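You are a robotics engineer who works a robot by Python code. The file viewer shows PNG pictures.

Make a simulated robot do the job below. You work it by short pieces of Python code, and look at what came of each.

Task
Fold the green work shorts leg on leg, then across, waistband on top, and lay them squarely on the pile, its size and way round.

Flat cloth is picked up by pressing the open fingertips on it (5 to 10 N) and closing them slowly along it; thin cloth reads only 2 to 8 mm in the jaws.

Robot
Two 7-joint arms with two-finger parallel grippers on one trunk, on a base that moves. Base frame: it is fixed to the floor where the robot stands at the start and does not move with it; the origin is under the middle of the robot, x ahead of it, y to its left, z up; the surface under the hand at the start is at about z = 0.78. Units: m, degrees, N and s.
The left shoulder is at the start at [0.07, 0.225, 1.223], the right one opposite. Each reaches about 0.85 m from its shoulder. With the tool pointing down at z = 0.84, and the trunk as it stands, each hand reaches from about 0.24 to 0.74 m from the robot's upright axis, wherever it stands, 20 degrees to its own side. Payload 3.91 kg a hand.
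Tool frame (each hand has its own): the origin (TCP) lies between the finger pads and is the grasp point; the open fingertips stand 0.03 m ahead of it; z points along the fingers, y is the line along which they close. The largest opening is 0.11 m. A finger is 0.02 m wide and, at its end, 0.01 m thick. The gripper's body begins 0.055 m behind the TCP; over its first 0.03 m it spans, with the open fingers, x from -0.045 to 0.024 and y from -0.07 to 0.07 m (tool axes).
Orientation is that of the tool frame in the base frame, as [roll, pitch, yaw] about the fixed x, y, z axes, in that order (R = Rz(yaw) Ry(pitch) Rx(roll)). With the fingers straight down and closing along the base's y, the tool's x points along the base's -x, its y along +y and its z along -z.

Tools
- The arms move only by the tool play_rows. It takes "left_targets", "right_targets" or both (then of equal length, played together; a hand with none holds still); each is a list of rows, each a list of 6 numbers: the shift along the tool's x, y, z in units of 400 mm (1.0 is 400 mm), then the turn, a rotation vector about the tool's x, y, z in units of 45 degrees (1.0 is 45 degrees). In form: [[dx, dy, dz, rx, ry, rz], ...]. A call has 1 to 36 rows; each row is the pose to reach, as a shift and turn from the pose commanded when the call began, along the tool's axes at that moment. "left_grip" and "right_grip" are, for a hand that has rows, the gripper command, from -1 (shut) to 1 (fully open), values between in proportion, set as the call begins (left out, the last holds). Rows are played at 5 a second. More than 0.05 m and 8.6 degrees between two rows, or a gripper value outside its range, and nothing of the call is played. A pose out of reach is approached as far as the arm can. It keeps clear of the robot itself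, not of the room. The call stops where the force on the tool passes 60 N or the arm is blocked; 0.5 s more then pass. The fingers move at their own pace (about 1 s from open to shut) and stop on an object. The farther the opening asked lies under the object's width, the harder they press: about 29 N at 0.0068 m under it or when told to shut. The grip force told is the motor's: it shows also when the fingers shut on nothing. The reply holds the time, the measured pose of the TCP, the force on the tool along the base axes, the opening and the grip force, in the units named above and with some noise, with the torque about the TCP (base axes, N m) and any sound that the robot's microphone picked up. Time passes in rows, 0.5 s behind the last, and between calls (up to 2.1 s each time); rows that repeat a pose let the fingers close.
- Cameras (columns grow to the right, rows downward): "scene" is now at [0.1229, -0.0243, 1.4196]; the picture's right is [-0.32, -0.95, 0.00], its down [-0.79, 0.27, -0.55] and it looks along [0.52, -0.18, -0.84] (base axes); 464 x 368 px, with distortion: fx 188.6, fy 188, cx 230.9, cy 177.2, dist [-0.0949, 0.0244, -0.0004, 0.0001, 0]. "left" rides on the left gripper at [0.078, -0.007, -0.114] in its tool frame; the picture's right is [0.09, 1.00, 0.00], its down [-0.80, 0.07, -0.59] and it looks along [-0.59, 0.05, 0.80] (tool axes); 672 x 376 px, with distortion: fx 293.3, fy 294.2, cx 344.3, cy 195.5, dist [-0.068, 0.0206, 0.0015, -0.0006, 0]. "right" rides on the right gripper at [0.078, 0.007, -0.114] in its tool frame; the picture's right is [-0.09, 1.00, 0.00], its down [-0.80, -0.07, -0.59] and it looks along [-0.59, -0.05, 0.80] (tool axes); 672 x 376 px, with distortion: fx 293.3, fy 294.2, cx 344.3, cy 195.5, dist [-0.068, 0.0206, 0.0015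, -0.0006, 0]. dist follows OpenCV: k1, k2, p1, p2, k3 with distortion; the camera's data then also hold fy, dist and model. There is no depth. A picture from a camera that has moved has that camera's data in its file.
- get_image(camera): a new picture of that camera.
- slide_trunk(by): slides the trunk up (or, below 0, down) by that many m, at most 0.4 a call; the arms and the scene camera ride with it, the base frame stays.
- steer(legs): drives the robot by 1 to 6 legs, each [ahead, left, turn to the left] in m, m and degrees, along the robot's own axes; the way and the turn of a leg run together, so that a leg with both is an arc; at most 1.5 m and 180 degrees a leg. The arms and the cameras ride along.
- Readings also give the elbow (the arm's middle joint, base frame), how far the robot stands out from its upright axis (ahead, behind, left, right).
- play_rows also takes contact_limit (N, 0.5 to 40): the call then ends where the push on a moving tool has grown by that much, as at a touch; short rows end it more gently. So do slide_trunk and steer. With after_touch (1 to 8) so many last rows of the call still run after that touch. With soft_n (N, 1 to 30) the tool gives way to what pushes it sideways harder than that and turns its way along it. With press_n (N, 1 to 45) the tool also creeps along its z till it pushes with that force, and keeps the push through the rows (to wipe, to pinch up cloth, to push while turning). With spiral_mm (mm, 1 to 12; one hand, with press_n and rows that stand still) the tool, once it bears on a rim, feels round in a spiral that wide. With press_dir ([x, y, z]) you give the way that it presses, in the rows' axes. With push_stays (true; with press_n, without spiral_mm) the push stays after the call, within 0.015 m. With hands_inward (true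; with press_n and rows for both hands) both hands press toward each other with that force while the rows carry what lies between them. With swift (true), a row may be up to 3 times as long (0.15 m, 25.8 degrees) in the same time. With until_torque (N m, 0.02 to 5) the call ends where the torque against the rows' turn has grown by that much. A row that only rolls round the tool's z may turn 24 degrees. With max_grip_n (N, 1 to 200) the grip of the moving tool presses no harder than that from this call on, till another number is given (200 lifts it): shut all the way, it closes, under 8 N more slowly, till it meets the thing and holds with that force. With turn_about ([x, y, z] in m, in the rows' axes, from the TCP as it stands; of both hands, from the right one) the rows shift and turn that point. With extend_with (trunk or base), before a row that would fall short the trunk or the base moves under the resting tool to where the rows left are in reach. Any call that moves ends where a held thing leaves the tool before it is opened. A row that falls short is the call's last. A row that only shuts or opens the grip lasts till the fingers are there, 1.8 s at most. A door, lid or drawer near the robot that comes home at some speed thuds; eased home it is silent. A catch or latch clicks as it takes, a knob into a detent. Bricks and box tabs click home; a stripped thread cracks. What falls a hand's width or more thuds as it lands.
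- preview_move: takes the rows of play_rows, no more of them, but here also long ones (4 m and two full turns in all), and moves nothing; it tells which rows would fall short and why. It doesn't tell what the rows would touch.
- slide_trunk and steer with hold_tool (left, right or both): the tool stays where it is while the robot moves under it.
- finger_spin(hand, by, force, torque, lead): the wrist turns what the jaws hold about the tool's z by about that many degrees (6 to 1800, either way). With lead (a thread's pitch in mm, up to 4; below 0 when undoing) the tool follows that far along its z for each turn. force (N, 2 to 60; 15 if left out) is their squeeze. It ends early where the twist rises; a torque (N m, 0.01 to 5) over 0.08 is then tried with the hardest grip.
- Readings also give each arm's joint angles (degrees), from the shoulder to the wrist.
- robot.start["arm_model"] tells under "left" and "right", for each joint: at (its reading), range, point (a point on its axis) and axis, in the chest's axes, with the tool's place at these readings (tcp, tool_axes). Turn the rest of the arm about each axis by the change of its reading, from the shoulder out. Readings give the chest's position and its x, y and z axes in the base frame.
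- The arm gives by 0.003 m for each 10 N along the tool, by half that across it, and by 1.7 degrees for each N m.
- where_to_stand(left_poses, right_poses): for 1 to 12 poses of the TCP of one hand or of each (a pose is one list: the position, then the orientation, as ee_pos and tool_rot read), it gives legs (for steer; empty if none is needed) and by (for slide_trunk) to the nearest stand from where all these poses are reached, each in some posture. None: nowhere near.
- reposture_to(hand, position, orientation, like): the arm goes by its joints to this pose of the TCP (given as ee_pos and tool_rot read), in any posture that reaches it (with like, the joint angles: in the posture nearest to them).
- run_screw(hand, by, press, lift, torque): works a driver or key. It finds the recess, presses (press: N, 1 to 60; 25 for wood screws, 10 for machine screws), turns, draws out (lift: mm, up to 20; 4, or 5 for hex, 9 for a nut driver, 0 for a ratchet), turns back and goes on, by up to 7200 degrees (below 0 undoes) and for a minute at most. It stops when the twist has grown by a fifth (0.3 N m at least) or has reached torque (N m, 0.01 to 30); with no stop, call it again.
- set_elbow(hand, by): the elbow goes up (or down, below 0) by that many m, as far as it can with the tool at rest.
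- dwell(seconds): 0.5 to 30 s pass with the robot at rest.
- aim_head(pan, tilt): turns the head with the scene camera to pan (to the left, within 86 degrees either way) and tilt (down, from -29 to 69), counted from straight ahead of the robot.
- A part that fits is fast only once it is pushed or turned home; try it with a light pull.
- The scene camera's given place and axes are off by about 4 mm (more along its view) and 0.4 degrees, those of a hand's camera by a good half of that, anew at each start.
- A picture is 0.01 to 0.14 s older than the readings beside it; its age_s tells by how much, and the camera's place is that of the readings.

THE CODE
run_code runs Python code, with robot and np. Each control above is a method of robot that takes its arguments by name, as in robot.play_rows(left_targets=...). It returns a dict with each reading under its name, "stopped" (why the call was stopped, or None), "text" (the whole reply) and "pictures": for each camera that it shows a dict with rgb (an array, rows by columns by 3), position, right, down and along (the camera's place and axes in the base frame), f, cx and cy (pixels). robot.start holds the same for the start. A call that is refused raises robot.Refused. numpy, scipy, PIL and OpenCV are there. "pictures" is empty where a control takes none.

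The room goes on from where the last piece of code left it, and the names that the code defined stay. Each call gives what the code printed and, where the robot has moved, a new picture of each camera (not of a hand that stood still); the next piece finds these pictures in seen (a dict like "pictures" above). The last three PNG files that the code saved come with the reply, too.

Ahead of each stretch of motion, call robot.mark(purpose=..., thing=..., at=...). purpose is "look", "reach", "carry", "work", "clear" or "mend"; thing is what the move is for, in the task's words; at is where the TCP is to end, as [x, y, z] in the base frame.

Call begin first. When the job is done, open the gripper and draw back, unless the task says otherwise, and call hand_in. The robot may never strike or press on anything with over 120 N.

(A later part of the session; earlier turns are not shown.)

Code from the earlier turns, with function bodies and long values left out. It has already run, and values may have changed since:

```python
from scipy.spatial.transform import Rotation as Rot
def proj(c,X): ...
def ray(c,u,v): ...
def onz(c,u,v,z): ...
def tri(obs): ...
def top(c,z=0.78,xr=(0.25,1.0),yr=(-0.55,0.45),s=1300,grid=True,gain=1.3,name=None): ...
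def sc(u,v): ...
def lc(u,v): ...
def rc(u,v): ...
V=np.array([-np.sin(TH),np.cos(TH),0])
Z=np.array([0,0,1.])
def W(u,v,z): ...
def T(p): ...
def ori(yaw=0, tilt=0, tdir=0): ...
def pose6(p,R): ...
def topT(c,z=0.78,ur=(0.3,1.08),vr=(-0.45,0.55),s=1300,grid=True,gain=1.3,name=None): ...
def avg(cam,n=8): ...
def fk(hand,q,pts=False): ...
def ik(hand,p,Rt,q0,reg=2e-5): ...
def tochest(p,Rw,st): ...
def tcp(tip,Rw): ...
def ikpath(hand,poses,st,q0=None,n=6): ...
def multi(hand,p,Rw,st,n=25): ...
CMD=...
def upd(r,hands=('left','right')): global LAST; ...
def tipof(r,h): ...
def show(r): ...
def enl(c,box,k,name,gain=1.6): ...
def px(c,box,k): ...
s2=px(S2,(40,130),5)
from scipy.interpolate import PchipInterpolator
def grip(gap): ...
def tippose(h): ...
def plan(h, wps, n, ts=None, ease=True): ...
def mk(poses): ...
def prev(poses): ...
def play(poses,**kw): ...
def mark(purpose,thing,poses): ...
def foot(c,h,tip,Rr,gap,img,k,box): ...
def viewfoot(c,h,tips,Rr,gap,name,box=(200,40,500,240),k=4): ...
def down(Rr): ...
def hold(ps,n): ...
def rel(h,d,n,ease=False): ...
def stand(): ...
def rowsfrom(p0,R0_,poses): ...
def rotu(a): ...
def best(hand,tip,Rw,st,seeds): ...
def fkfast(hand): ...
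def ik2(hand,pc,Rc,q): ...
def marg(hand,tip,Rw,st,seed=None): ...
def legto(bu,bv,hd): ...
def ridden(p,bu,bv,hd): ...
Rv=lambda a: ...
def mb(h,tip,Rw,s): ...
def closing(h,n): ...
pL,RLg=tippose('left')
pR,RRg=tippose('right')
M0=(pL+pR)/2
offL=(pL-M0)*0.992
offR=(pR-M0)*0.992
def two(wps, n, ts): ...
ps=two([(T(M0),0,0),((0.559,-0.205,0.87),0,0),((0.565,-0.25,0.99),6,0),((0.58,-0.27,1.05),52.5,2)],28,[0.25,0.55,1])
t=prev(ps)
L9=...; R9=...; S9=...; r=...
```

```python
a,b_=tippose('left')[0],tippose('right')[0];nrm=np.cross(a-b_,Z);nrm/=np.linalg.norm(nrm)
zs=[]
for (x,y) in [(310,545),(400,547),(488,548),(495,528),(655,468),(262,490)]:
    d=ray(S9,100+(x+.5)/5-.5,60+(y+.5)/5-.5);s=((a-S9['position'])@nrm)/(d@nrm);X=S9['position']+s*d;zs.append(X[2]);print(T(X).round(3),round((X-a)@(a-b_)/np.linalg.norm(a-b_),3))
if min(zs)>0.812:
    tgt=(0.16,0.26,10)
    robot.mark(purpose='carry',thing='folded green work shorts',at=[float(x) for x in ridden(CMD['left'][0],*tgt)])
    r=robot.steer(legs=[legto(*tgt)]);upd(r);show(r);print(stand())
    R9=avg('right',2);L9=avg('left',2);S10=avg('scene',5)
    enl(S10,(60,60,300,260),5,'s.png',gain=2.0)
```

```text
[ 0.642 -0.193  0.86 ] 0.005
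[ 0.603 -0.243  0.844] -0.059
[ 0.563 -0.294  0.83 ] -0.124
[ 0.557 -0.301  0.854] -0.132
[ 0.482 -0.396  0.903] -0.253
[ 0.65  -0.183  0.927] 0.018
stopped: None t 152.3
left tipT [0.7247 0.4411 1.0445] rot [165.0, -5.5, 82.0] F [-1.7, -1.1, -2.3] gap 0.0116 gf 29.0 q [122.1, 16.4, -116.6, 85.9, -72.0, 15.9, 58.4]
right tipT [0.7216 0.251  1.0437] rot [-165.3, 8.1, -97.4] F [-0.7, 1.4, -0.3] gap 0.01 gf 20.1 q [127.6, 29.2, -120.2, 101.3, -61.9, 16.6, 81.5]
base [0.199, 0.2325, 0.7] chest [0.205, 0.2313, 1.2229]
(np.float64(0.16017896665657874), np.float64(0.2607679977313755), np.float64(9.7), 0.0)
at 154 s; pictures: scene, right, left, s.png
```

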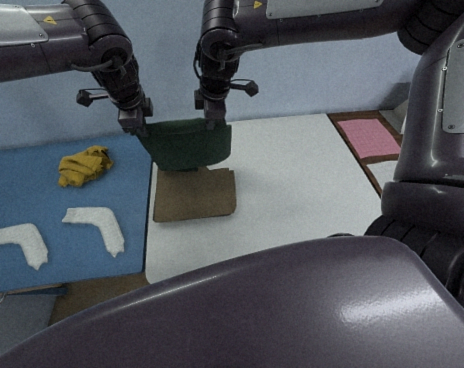

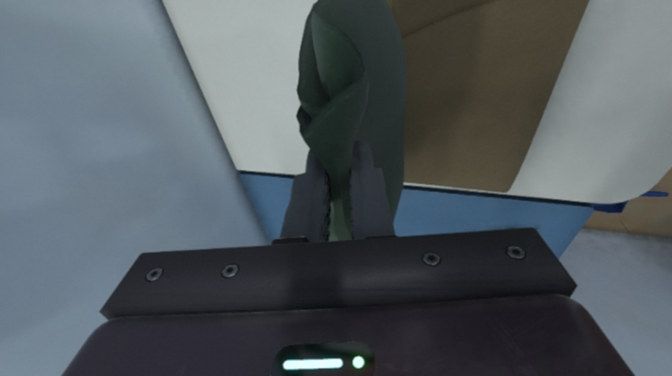

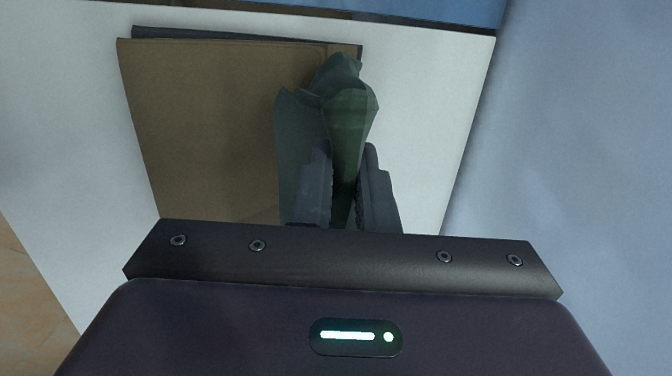

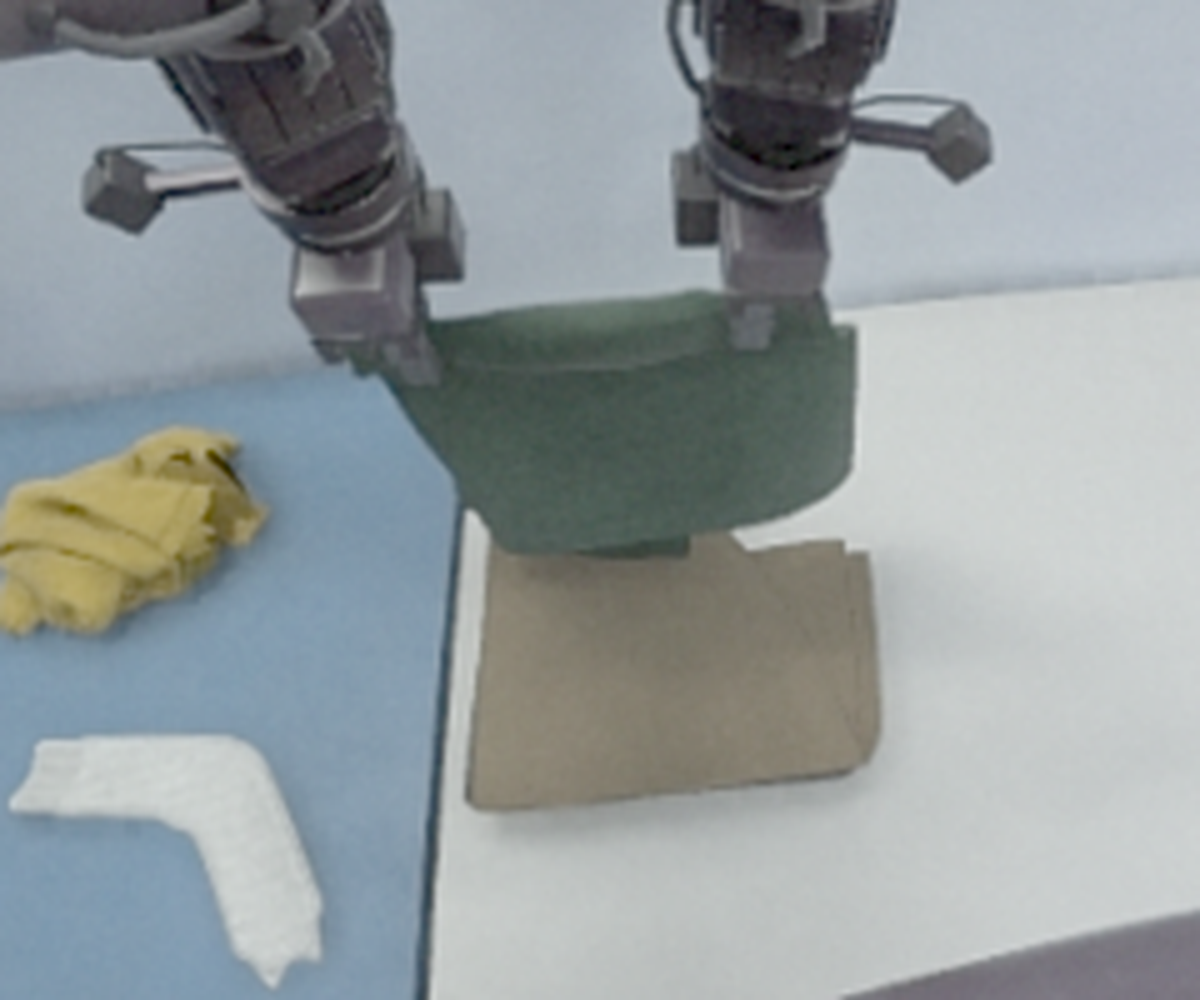

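```python
topT(S10,z=0.797,ur=(0.48,0.9),vr=(0.1,0.56),s=2200,name='s.png',gain=1.8)
topT(L9,z=0.797,ur=(0.48,0.9),vr=(0.1,0.56),s=2200,name='l.png',gain=1.8)
s10=px(S10,(60,60),5)
print(T(tri([s10(469,806),(L9,117,39),s2(92,740),sc(147,562)])[0]))
```

```text
[0.54317858 0.47887499 0.81140828]
at 154 s; pictures: s.png, l.png
```

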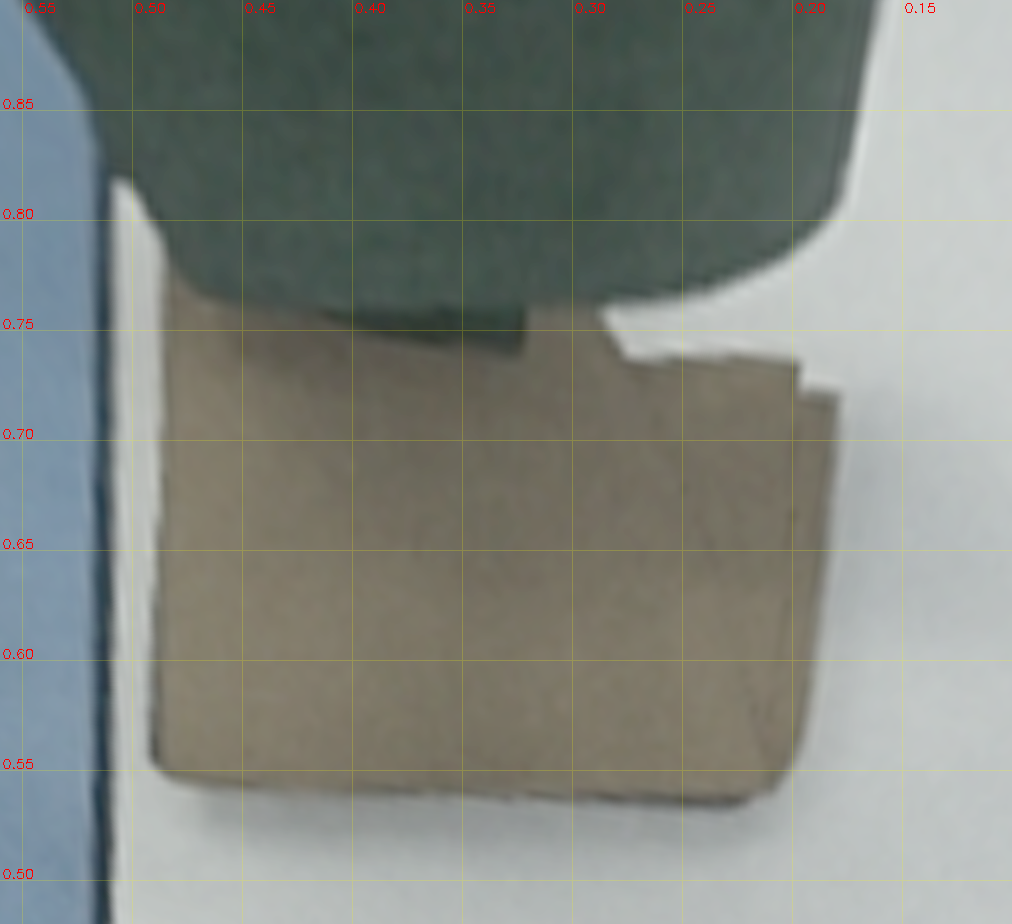

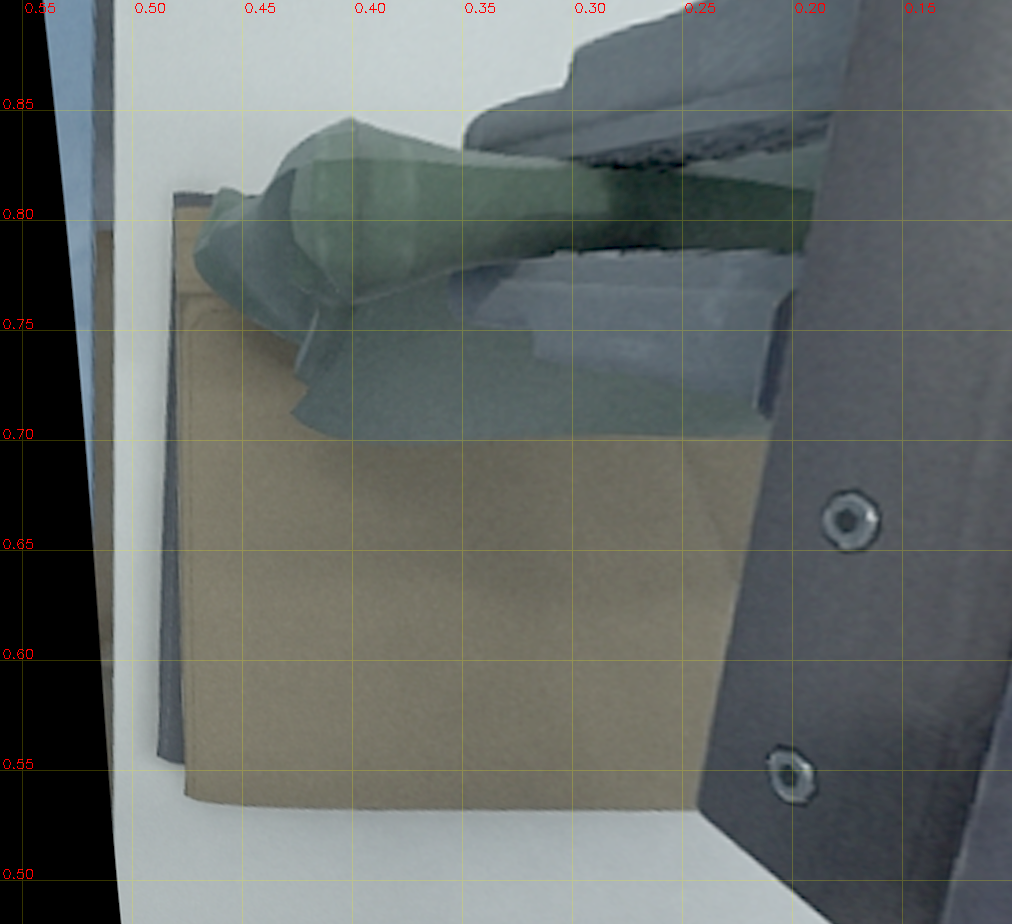

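```python
def mid(): return T((tippose('left')[0]+tippose('right')[0])/2)
ps=two([(mid(),89.7,2),((0.822,0.354,1.032),90,12),((0.805,0.354,0.995),90,15),((0.762,0.354,0.945),90,20)],20,[0.5,0.72,1])
t=prev(ps)
if 'short' not in t:
    mark('carry','lay the folded green work shorts on the pile',ps)
    r=play(ps)
    R9=avg('right',2);L9=avg('left',3);S10=avg('scene',5)
    enl(S10,(100,100,280,250),6,'s.png',gain=2.0);enl(L9,(100,0,560,260),3,'l.png',gain=2.2);enl(R9,(120,0,580,260),3,'r.png',gain=2.2)
```

```text
left max step 0.015 1.2
right max step 0.015 1.2
every row is in reach
stopped: None t 158.8
left tipT [0.7643 0.4491 0.9454] rot [147.0, -4.0, 83.6] F [-0.6, -0.3, -1.8] gap 0.0112 gf 28.5 q [111.6, 21.1, -123.3, 94.6, -52.6, -13.7, 64.0]
right tipT [0.7599 0.259  0.9448] rot [-146.7, 7.4, -94.4] F [0.2, 1.4, -2.4] gap 0.01 gf 19.6 q [114.3, 28.5, -125.2, 105.9, -49.7, -17.6, 81.1]
base [0.199, 0.2325, 0.7] chest [0.205, 0.2313, 1.2221]
at 159 s; pictures: scene, right, left, s.png, l.png, r.png
```

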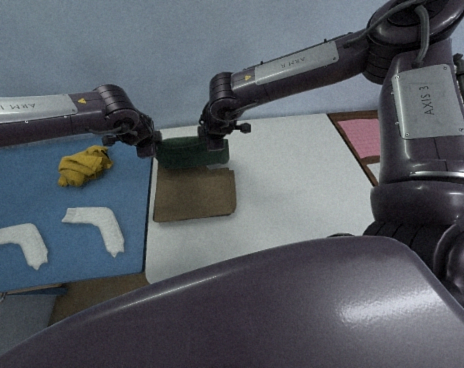

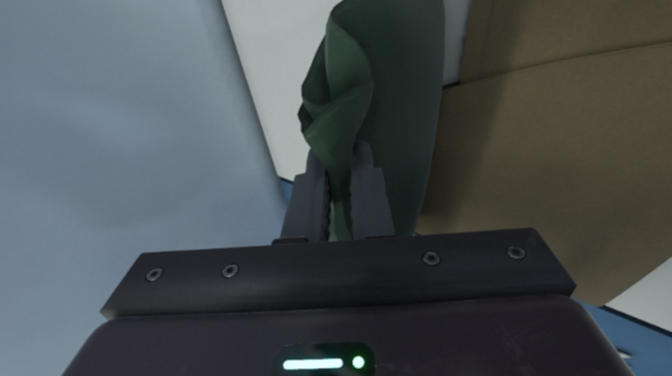

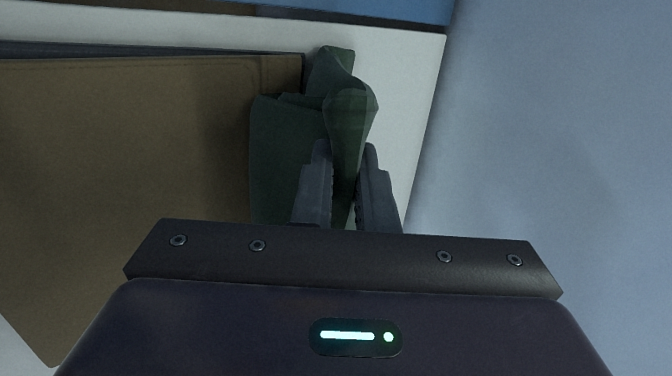

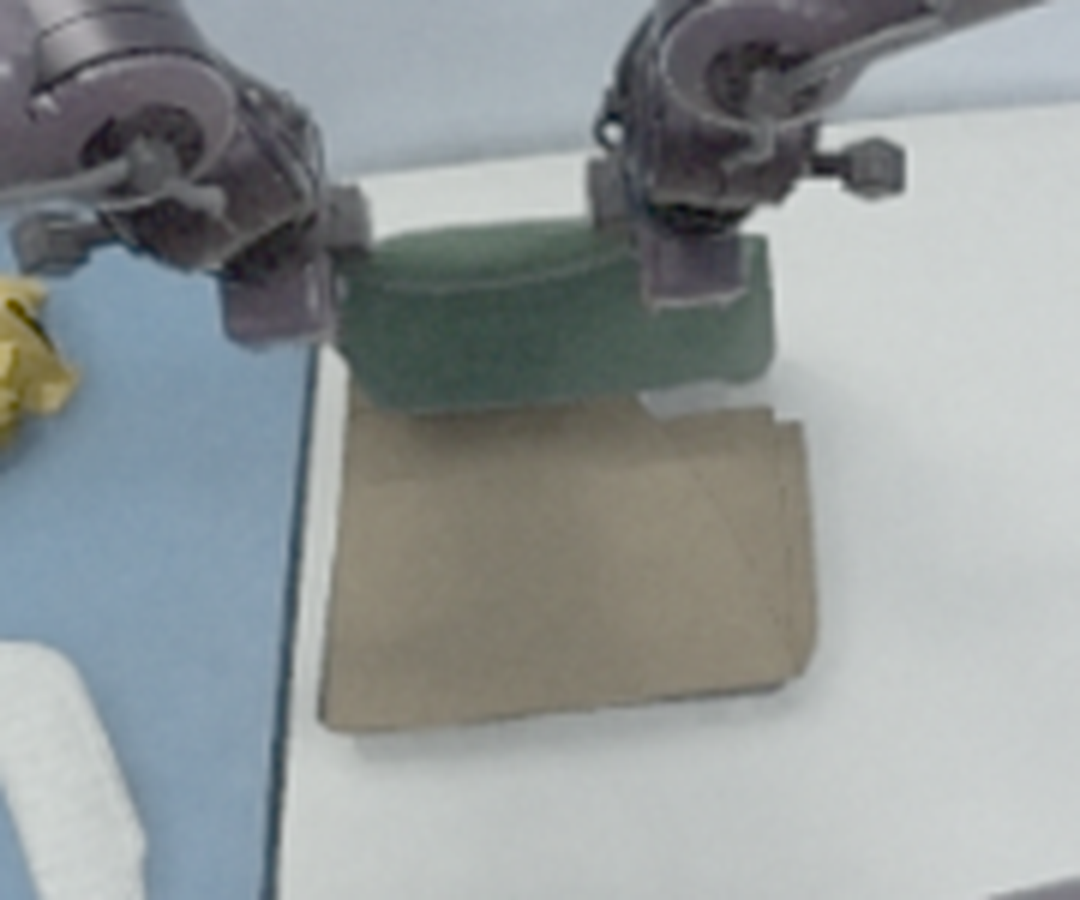

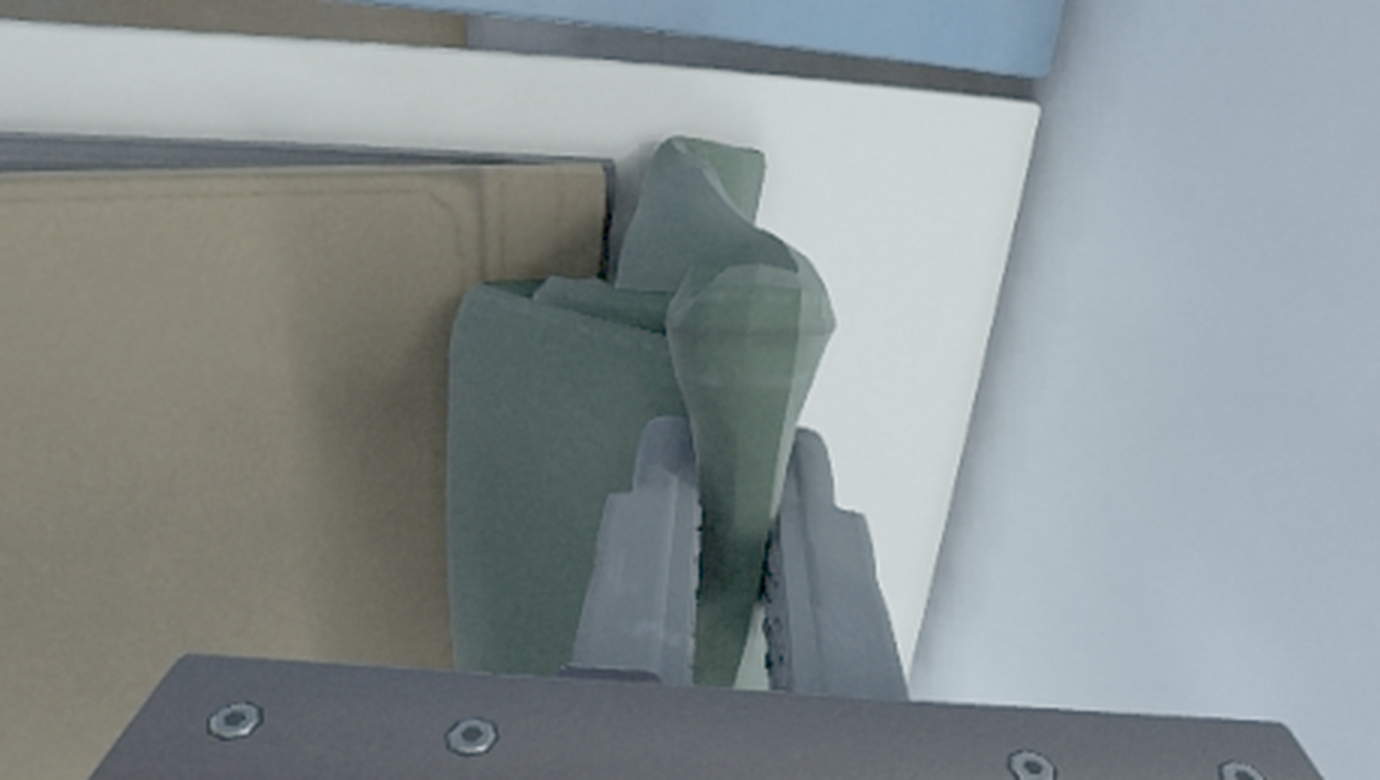

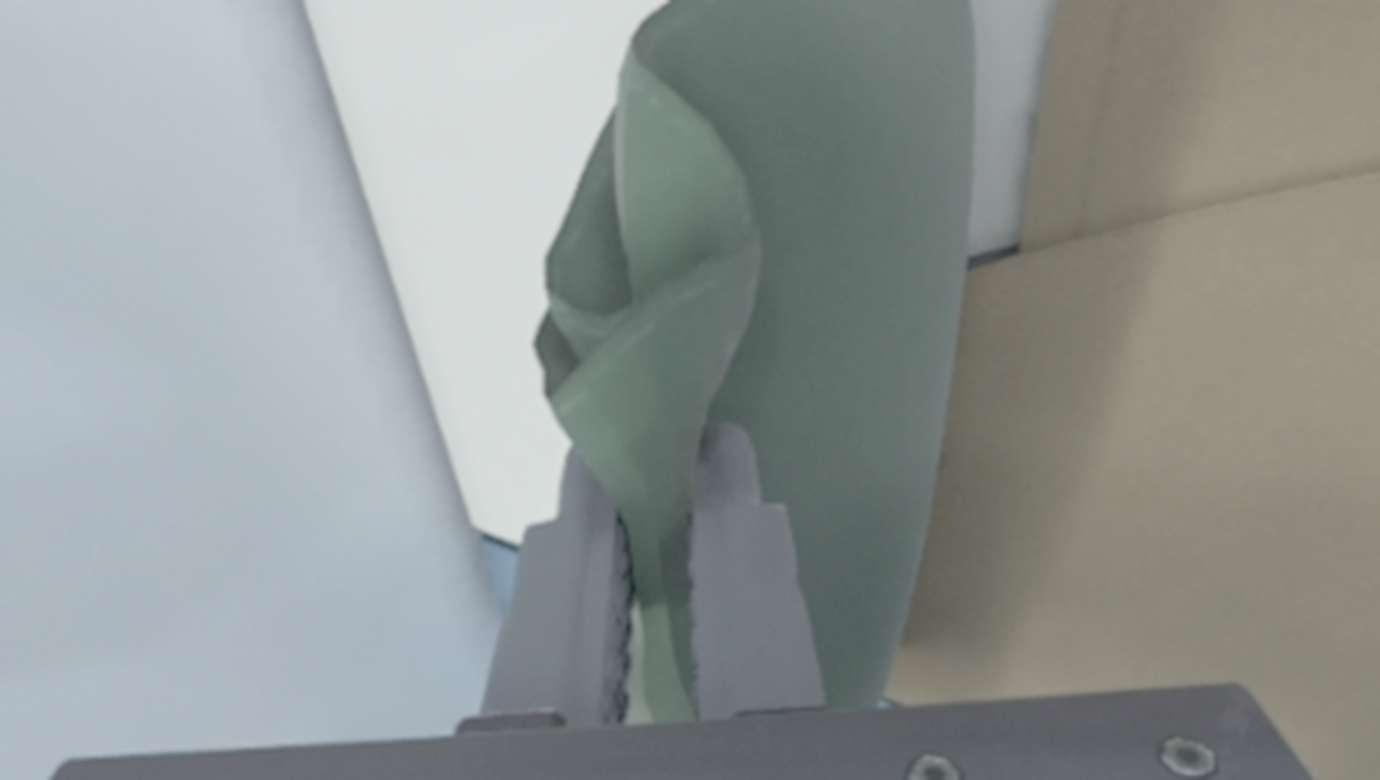

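```python
ps=two([(mid(),90,20),((0.70,0.354,0.888),90,27),((0.648,0.354,0.845),90,32),((0.612,0.354,0.832),90,34)],18,[0.42,0.78,1])
t=prev(ps)
if 'short' not in t:
    mark('carry','lay the folded green work shorts on the pile',ps)
    r=play(ps)
    R9=avg('right',2);L9=avg('left',3);S10=avg('scene',5)
    topT(S10,z=0.815,ur=(0.45,0.92),vr=(0.08,0.58),s=2000,name='s.png',gain=1.9);enl(L9,(100,0,672,260),2,'l.png',gain=2.2);enl(R9,(0,0,580,260),2,'r.png',gain=2.2)
```

```text
left max step 0.015 1.1
right max step 0.015 1.1
every row is in reach
stopped: None t 162.9
left tipT [0.6145 0.4495 0.8312] rot [132.8, -3.2, 84.2] F [-0.9, -1.6, -2.3] gap 0.0112 gf 29.3 q [93.5, 32.6, -133.5, 121.2, -31.4, -62.9, 59.3]
right tipT [0.6101 0.2584 0.8327] rot [-133.2, 5.7, -92.9] F [0.2, 2.3, -2.3] gap 0.0096 gf 19.7 q [84.8, 21.8, -122.2, 120.3, -67.6, -68.0, 105.0]
base [0.199, 0.2325, 0.7] chest [0.2041, 0.2319, 1.2223]
at 163 s; pictures: scene, right, left, s.png, l.png, r.png
```

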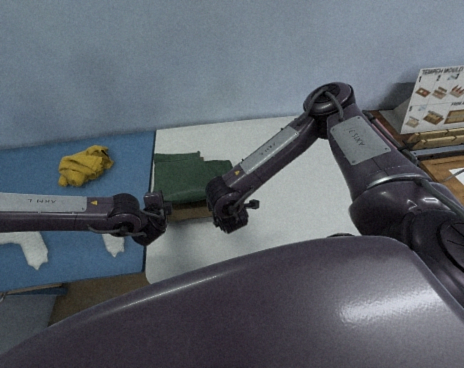

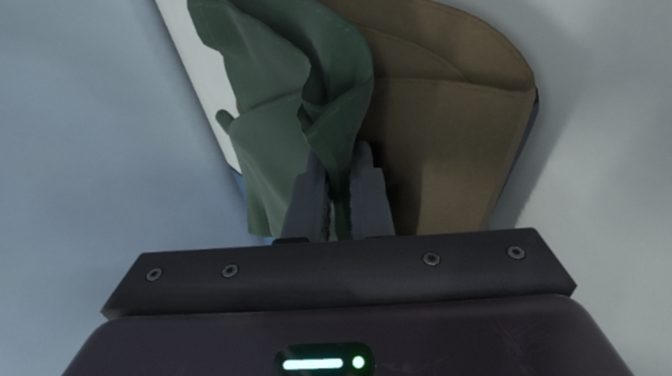

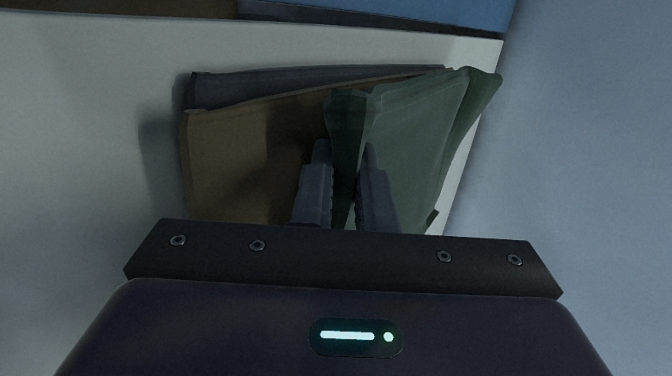

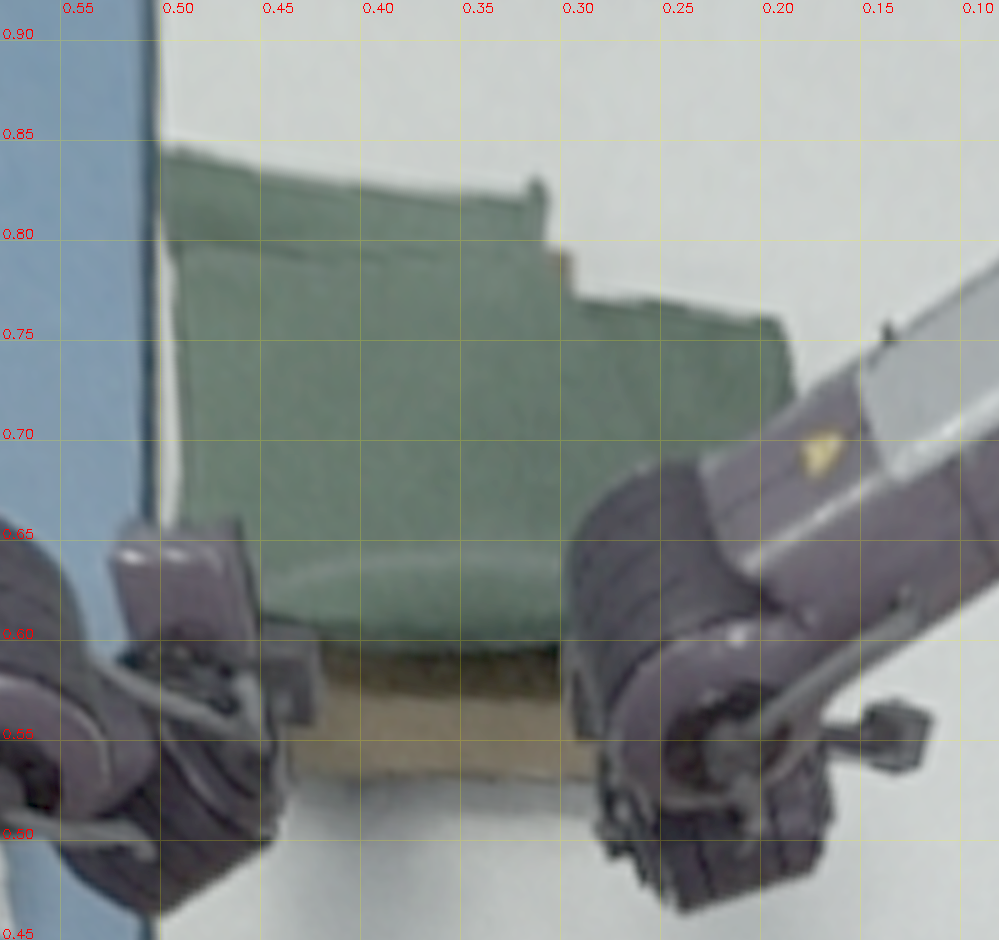

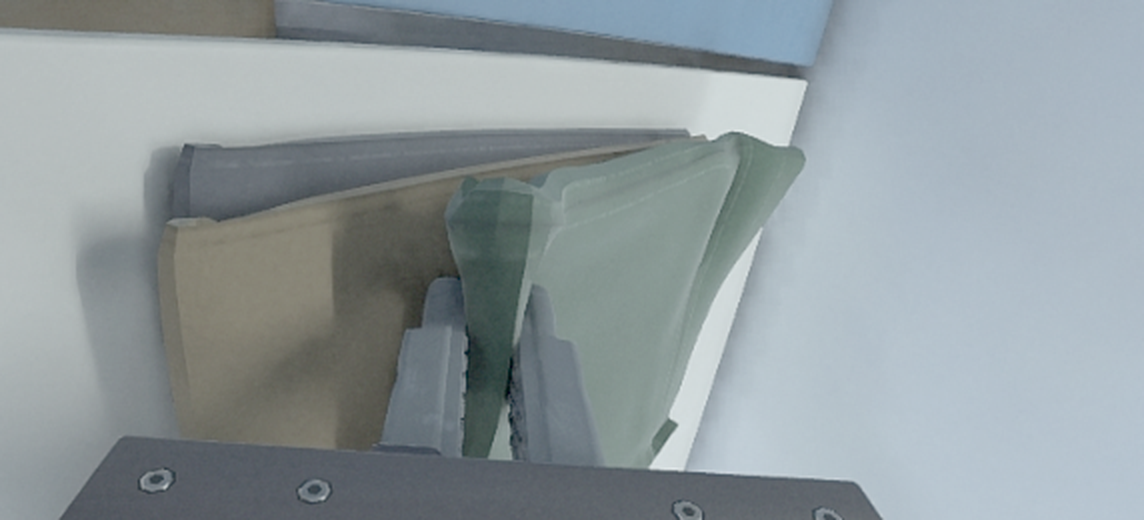

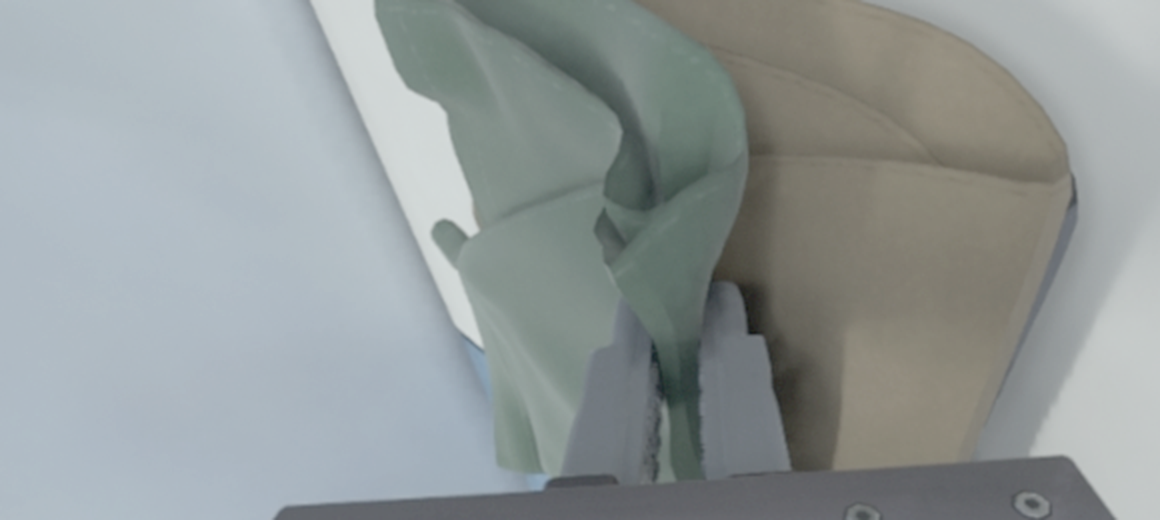

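```python
ps=two([(mid(),90,34),((0.589,0.350,0.832),90.3,34)],5,[1])
t=prev(ps)
if 'short' not in t:
    r=play(ps)
    R9=avg('right',2);L9=avg('left',3);S10=avg('scene',6)
    topT(S10,z=0.815,ur=(0.45,0.92),vr=(0.08,0.58),s=2000,name='s.png',gain=1.9);enl(L9,(100,0,672,260),2,'l.png',gain=2.2);enl(R9,(0,0,580,260),2,'r.png',gain=2.2)
```

```text
left max step 0.006 0.3
right max step 0.006 0.4
every row is in reach
stopped: None t 164.7
left tipT [0.5906 0.4457 0.832 ] rot [132.4, -3.6, 84.7] F [-1.7, 0.2, -2.0] gap 0.0112 gf 29.1 q [90.5, 33.6, -131.9, 124.2, -34.2, -67.9, 60.8]
right tipT [0.5873 0.2548 0.8309] rot [-132.4, 6.1, -92.7] F [-0.4, 1.7, -0.8] gap 0.0096 gf 20.0 q [74.3, 24.9, -114.4, 121.5, -78.0, -76.1, 107.6]
base [0.199, 0.2325, 0.7] chest [0.2037, 0.2317, 1.2233]
at 165 s; pictures: scene, right, left, s.png, l.png, r.png
```

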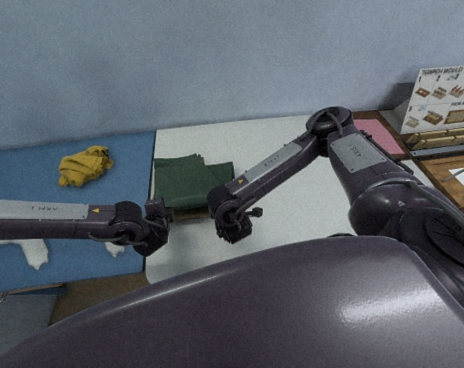

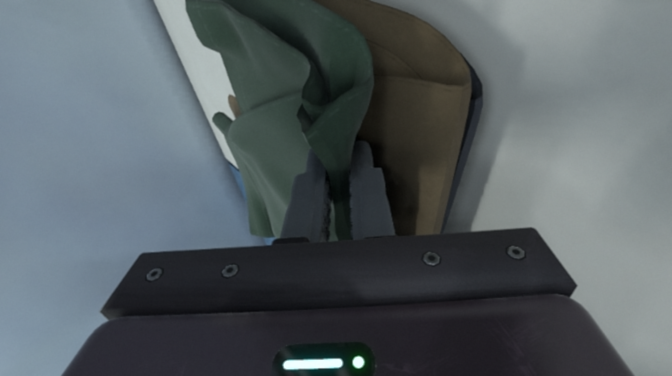

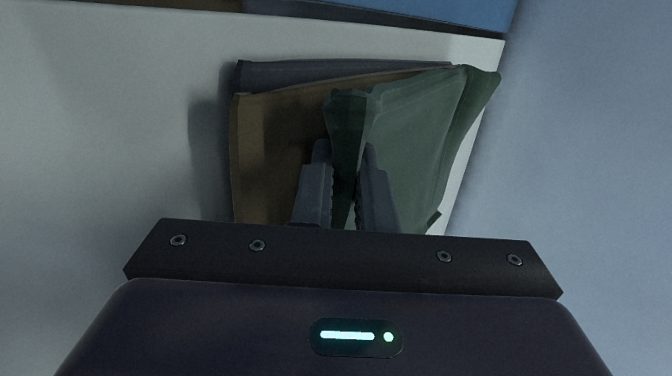

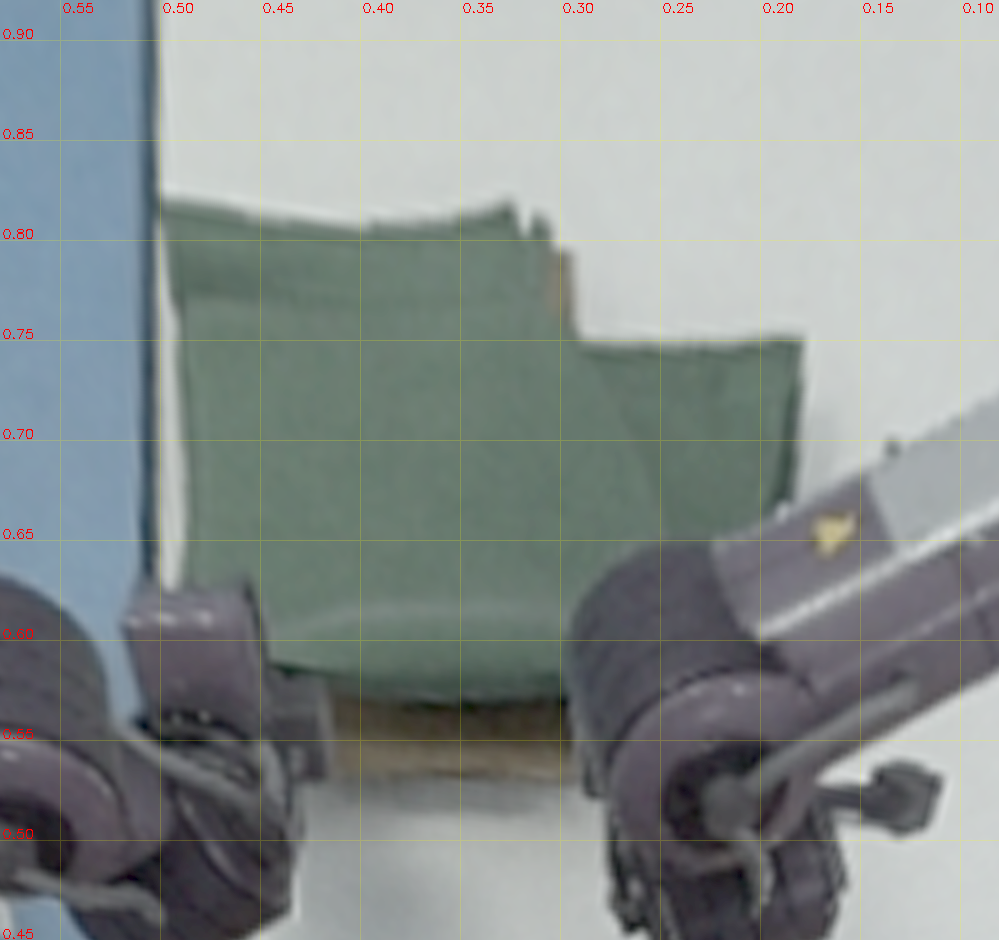

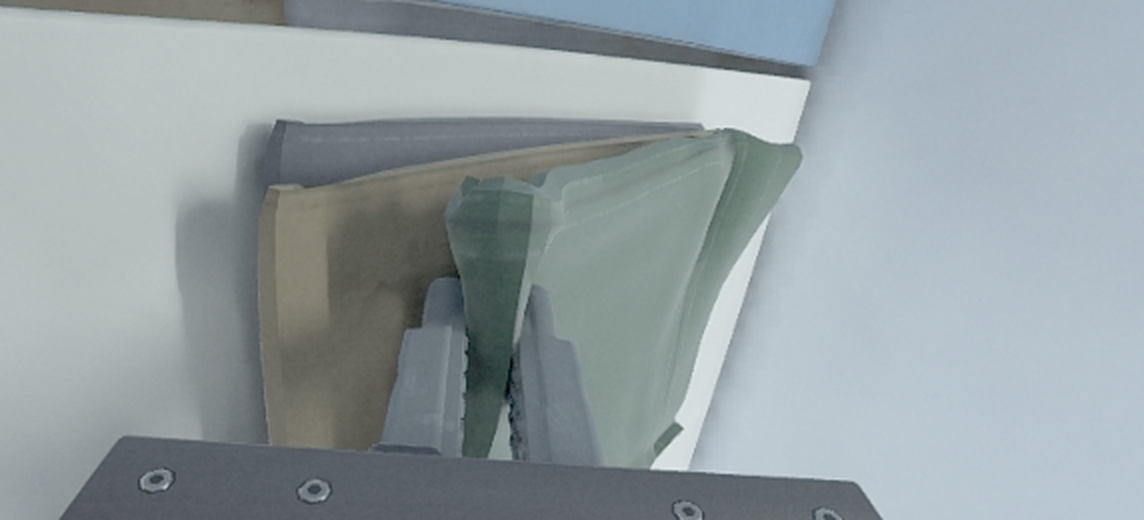

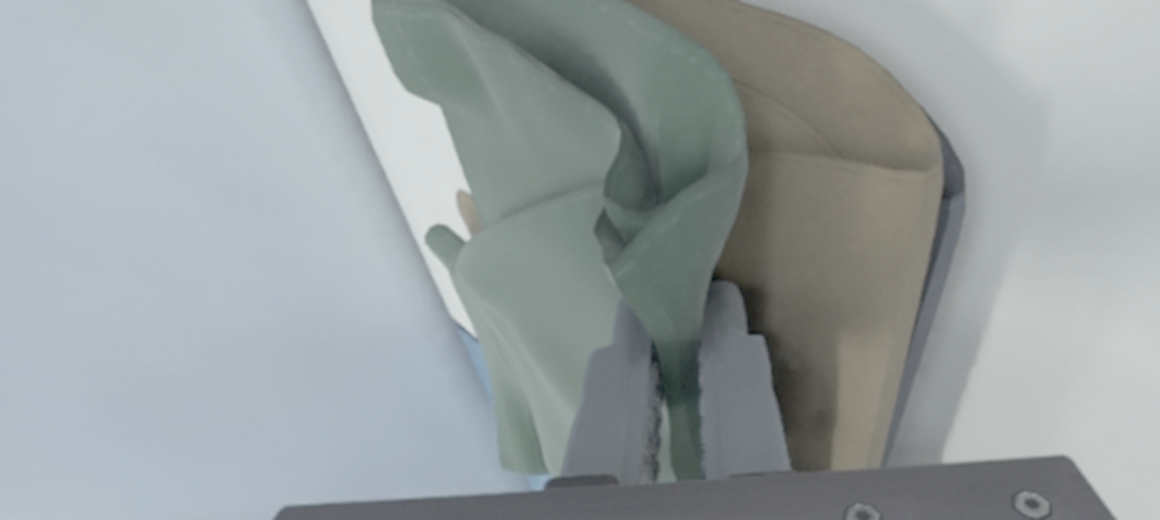

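```python
def out(h,wl):
    p,Rr=tippose(h)
    return [CMD[h]]*3+plan(h,[(p+W(*d),Rv(-a)*Rr) for d,a in wl],14,ts=[0.5,1])
for up in (0.075,):
    ps=dict(left=out('left',[((-0.06,0,0.006),4),((-0.09,0.03,up),22)]),right=out('right',[((-0.06,0,0.006),4),((-0.09,-0.06,up),22)]))
    t=prev(ps)
if 'short' not in t:
    mark('clear','let go of the green work shorts on the pile',ps)
    r=play(ps,left_grip=grip(0.036),right_grip=grip(0.036))
    R9=avg('right',2);L9=avg('left',3);S10=avg('scene',6)
    topT(S10,z=0.815,ur=(0.45,0.92),vr=(0.08,0.58),s=2000,name='s.png',gain=1.9);enl(L9,(100,0,672,260),2,'l.png',gain=2.2);enl(R9,(0,0,580,260),2,'r.png',gain=2.2)
```

```text
left max step 0.015 3.3
right max step 0.018 3.3
right hand would fall short: row 15, 16, 17 (row 15: joint 4, 5 at its end (1 is at the shoulder); short by 0.003 m and 0.0 degrees; the last pose is in reach with the trunk moved by 0.05 m; with extend_with the robot looks for a place from which the rows are in reach)
at 165 s; pictures: scene
```

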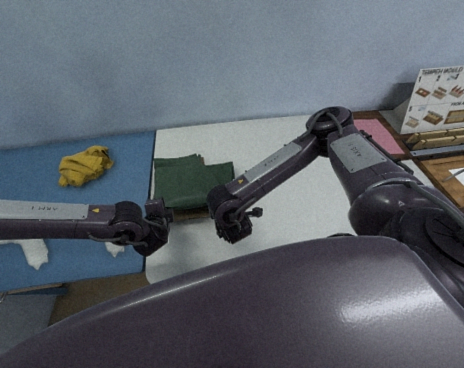

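```python
ps=dict(left=out('left',[((-0.06,0,0.006),6),((-0.08,0.06,0.085),28)]),right=out('right',[((-0.06,0,0.006),8),((-0.065,-0.11,0.075),32)]))
t=prev(ps)
if 'short' not in t:
    mark('clear','let go of the green work shorts on the pile',ps)
    r=play(ps,left_grip=grip(0.036),right_grip=grip(0.036))
    R9=avg('right',2);L9=avg('left',3);S10=avg('scene',6)
    topT(S10,z=0.815,ur=(0.45,0.92),vr=(0.08,0.58),s=2000,name='s.png',gain=1.9);enl(L9,(100,0,672,260),2,'l.png',gain=2.2);enl(R9,(0,0,580,260),2,'r.png',gain=2.2)
```

```text
left max step 0.019 4.0
right max step 0.025 4.4
right hand would fall short: row 17 (row 17: joint 4, 5 at its end (1 is at the shoulder); short by 0.008 m and 1.0 degrees; the last pose is in reach with the trunk moved by 0.05 m; with extend_with the robot looks for a place from which the rows are in reach)
at 165 s; pictures: scene
```

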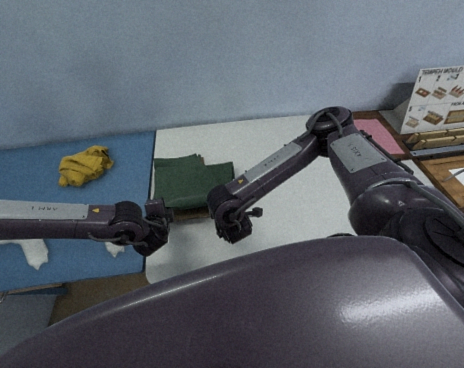

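```python
ps=dict(left=out('left',[((-0.06,0,0.006),6),((-0.08,0.06,0.085),28)]),right=out('right',[((-0.06,0,0.006),8),((-0.05,-0.11,0.06),36)]))
t=prev(ps)
if 'short' not in t:
    mark('clear','let go of the green work shorts on the pile',ps)
    r=play(ps,left_grip=grip(0.036),right_grip=grip(0.036))
    R9=avg('right',2);L9=avg('left',3);S10=avg('scene',6)
    topT(S10,z=0.815,ur=(0.45,0.92),vr=(0.08,0.58),s=2000,name='s.png',gain=1.9);enl(L9,(100,0,672,260),2,'l.png',gain=2.2);enl(R9,(0,0,580,260),2,'r.png',gain=2.2)
```

```text
left max step 0.019 4.0
right max step 0.024 5.1
every row is in reach
stopped: None t 170.3
left tipT [0.5103 0.505  0.9172] rot [160.3, -4.7, 82.9] F [-1.5, 0.1, -1.7] gap 0.036 gf 0.0 q [95.6, 54.0, -102.3, 138.0, -81.7, -23.9, 74.7]
right tipT [0.5361 0.1442 0.8918] rot [-168.9, 8.4, -97.3] F [-0.6, 1.2, 0.4] gap 0.0356 gf 0.1 q [110.7, 59.7, -124.4, 139.7, -61.8, -15.8, 83.0]
base [0.199, 0.2325, 0.7] chest [0.2028, 0.2313, 1.2239]
at 170 s; pictures: scene, right, left, s.png, l.png, r.png
```

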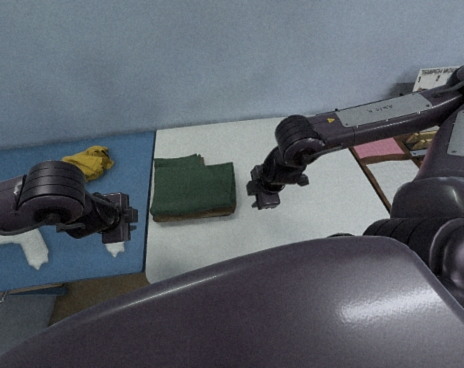

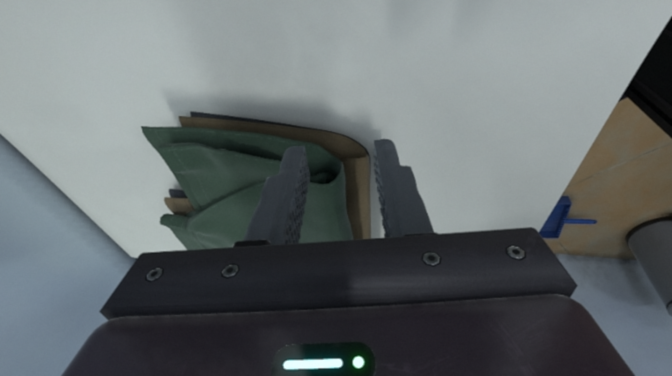

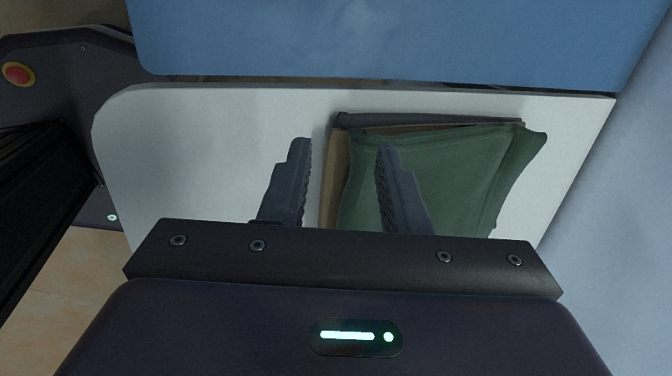

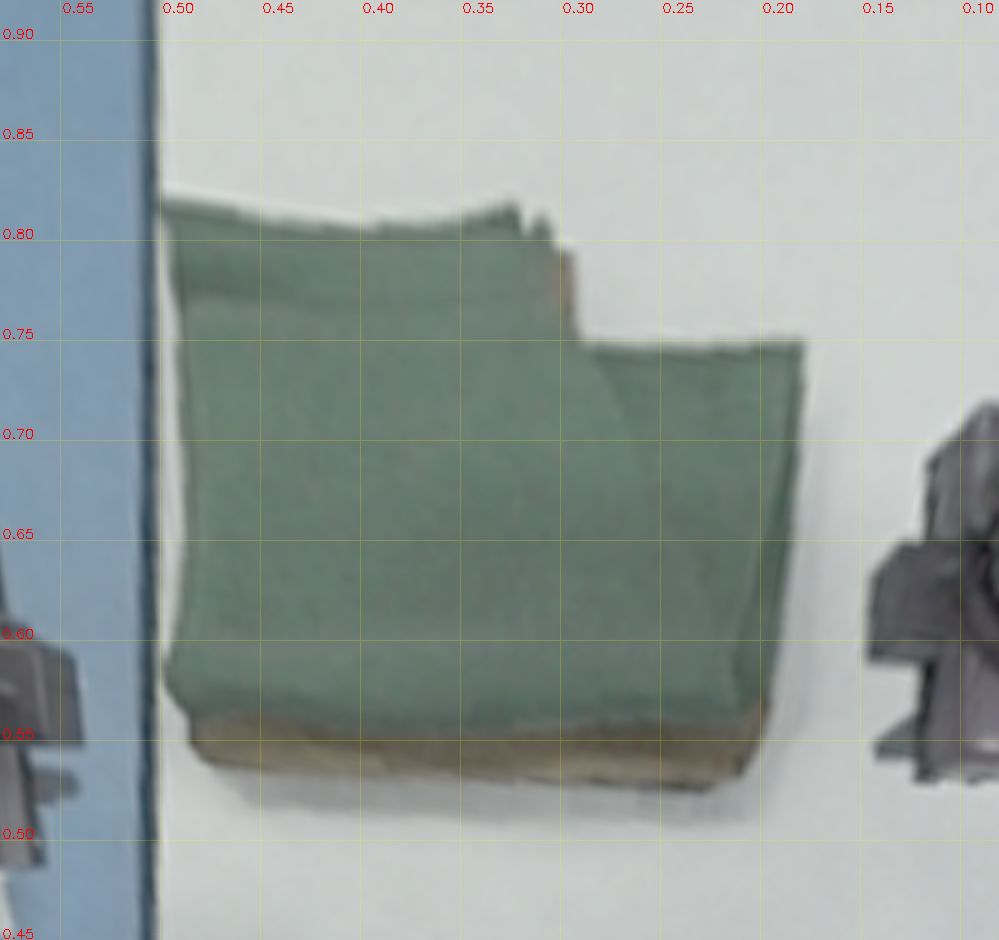

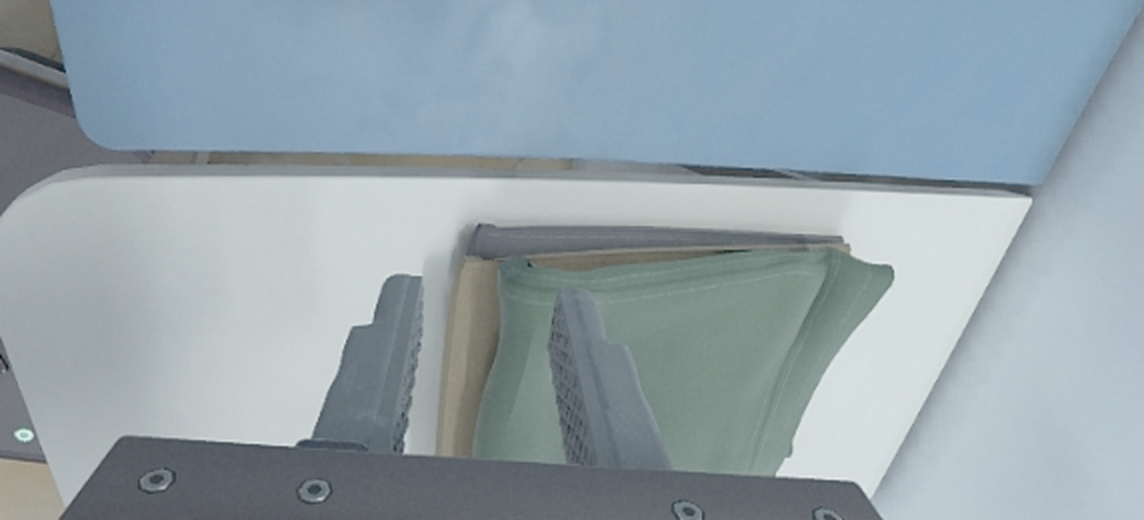

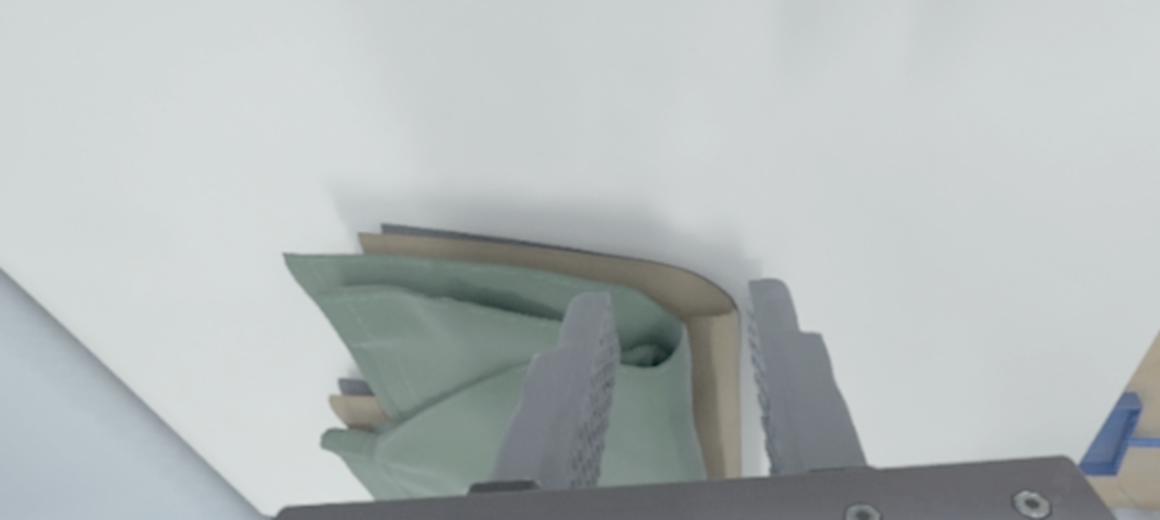

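```python
L11=avg('left',8);R11=avg('right',5);S11=avg('scene',12)
enl(L11,(300,90,580,250),5,'l.png',gain=2.3);enl(R11,(120,90,400,250),5,'r.png',gain=2.2);enl(S11,(135,140,255,235),11,'s.png',gain=2.0)
```

```text
at 170 s; pictures: l.png, r.png, s.png
```

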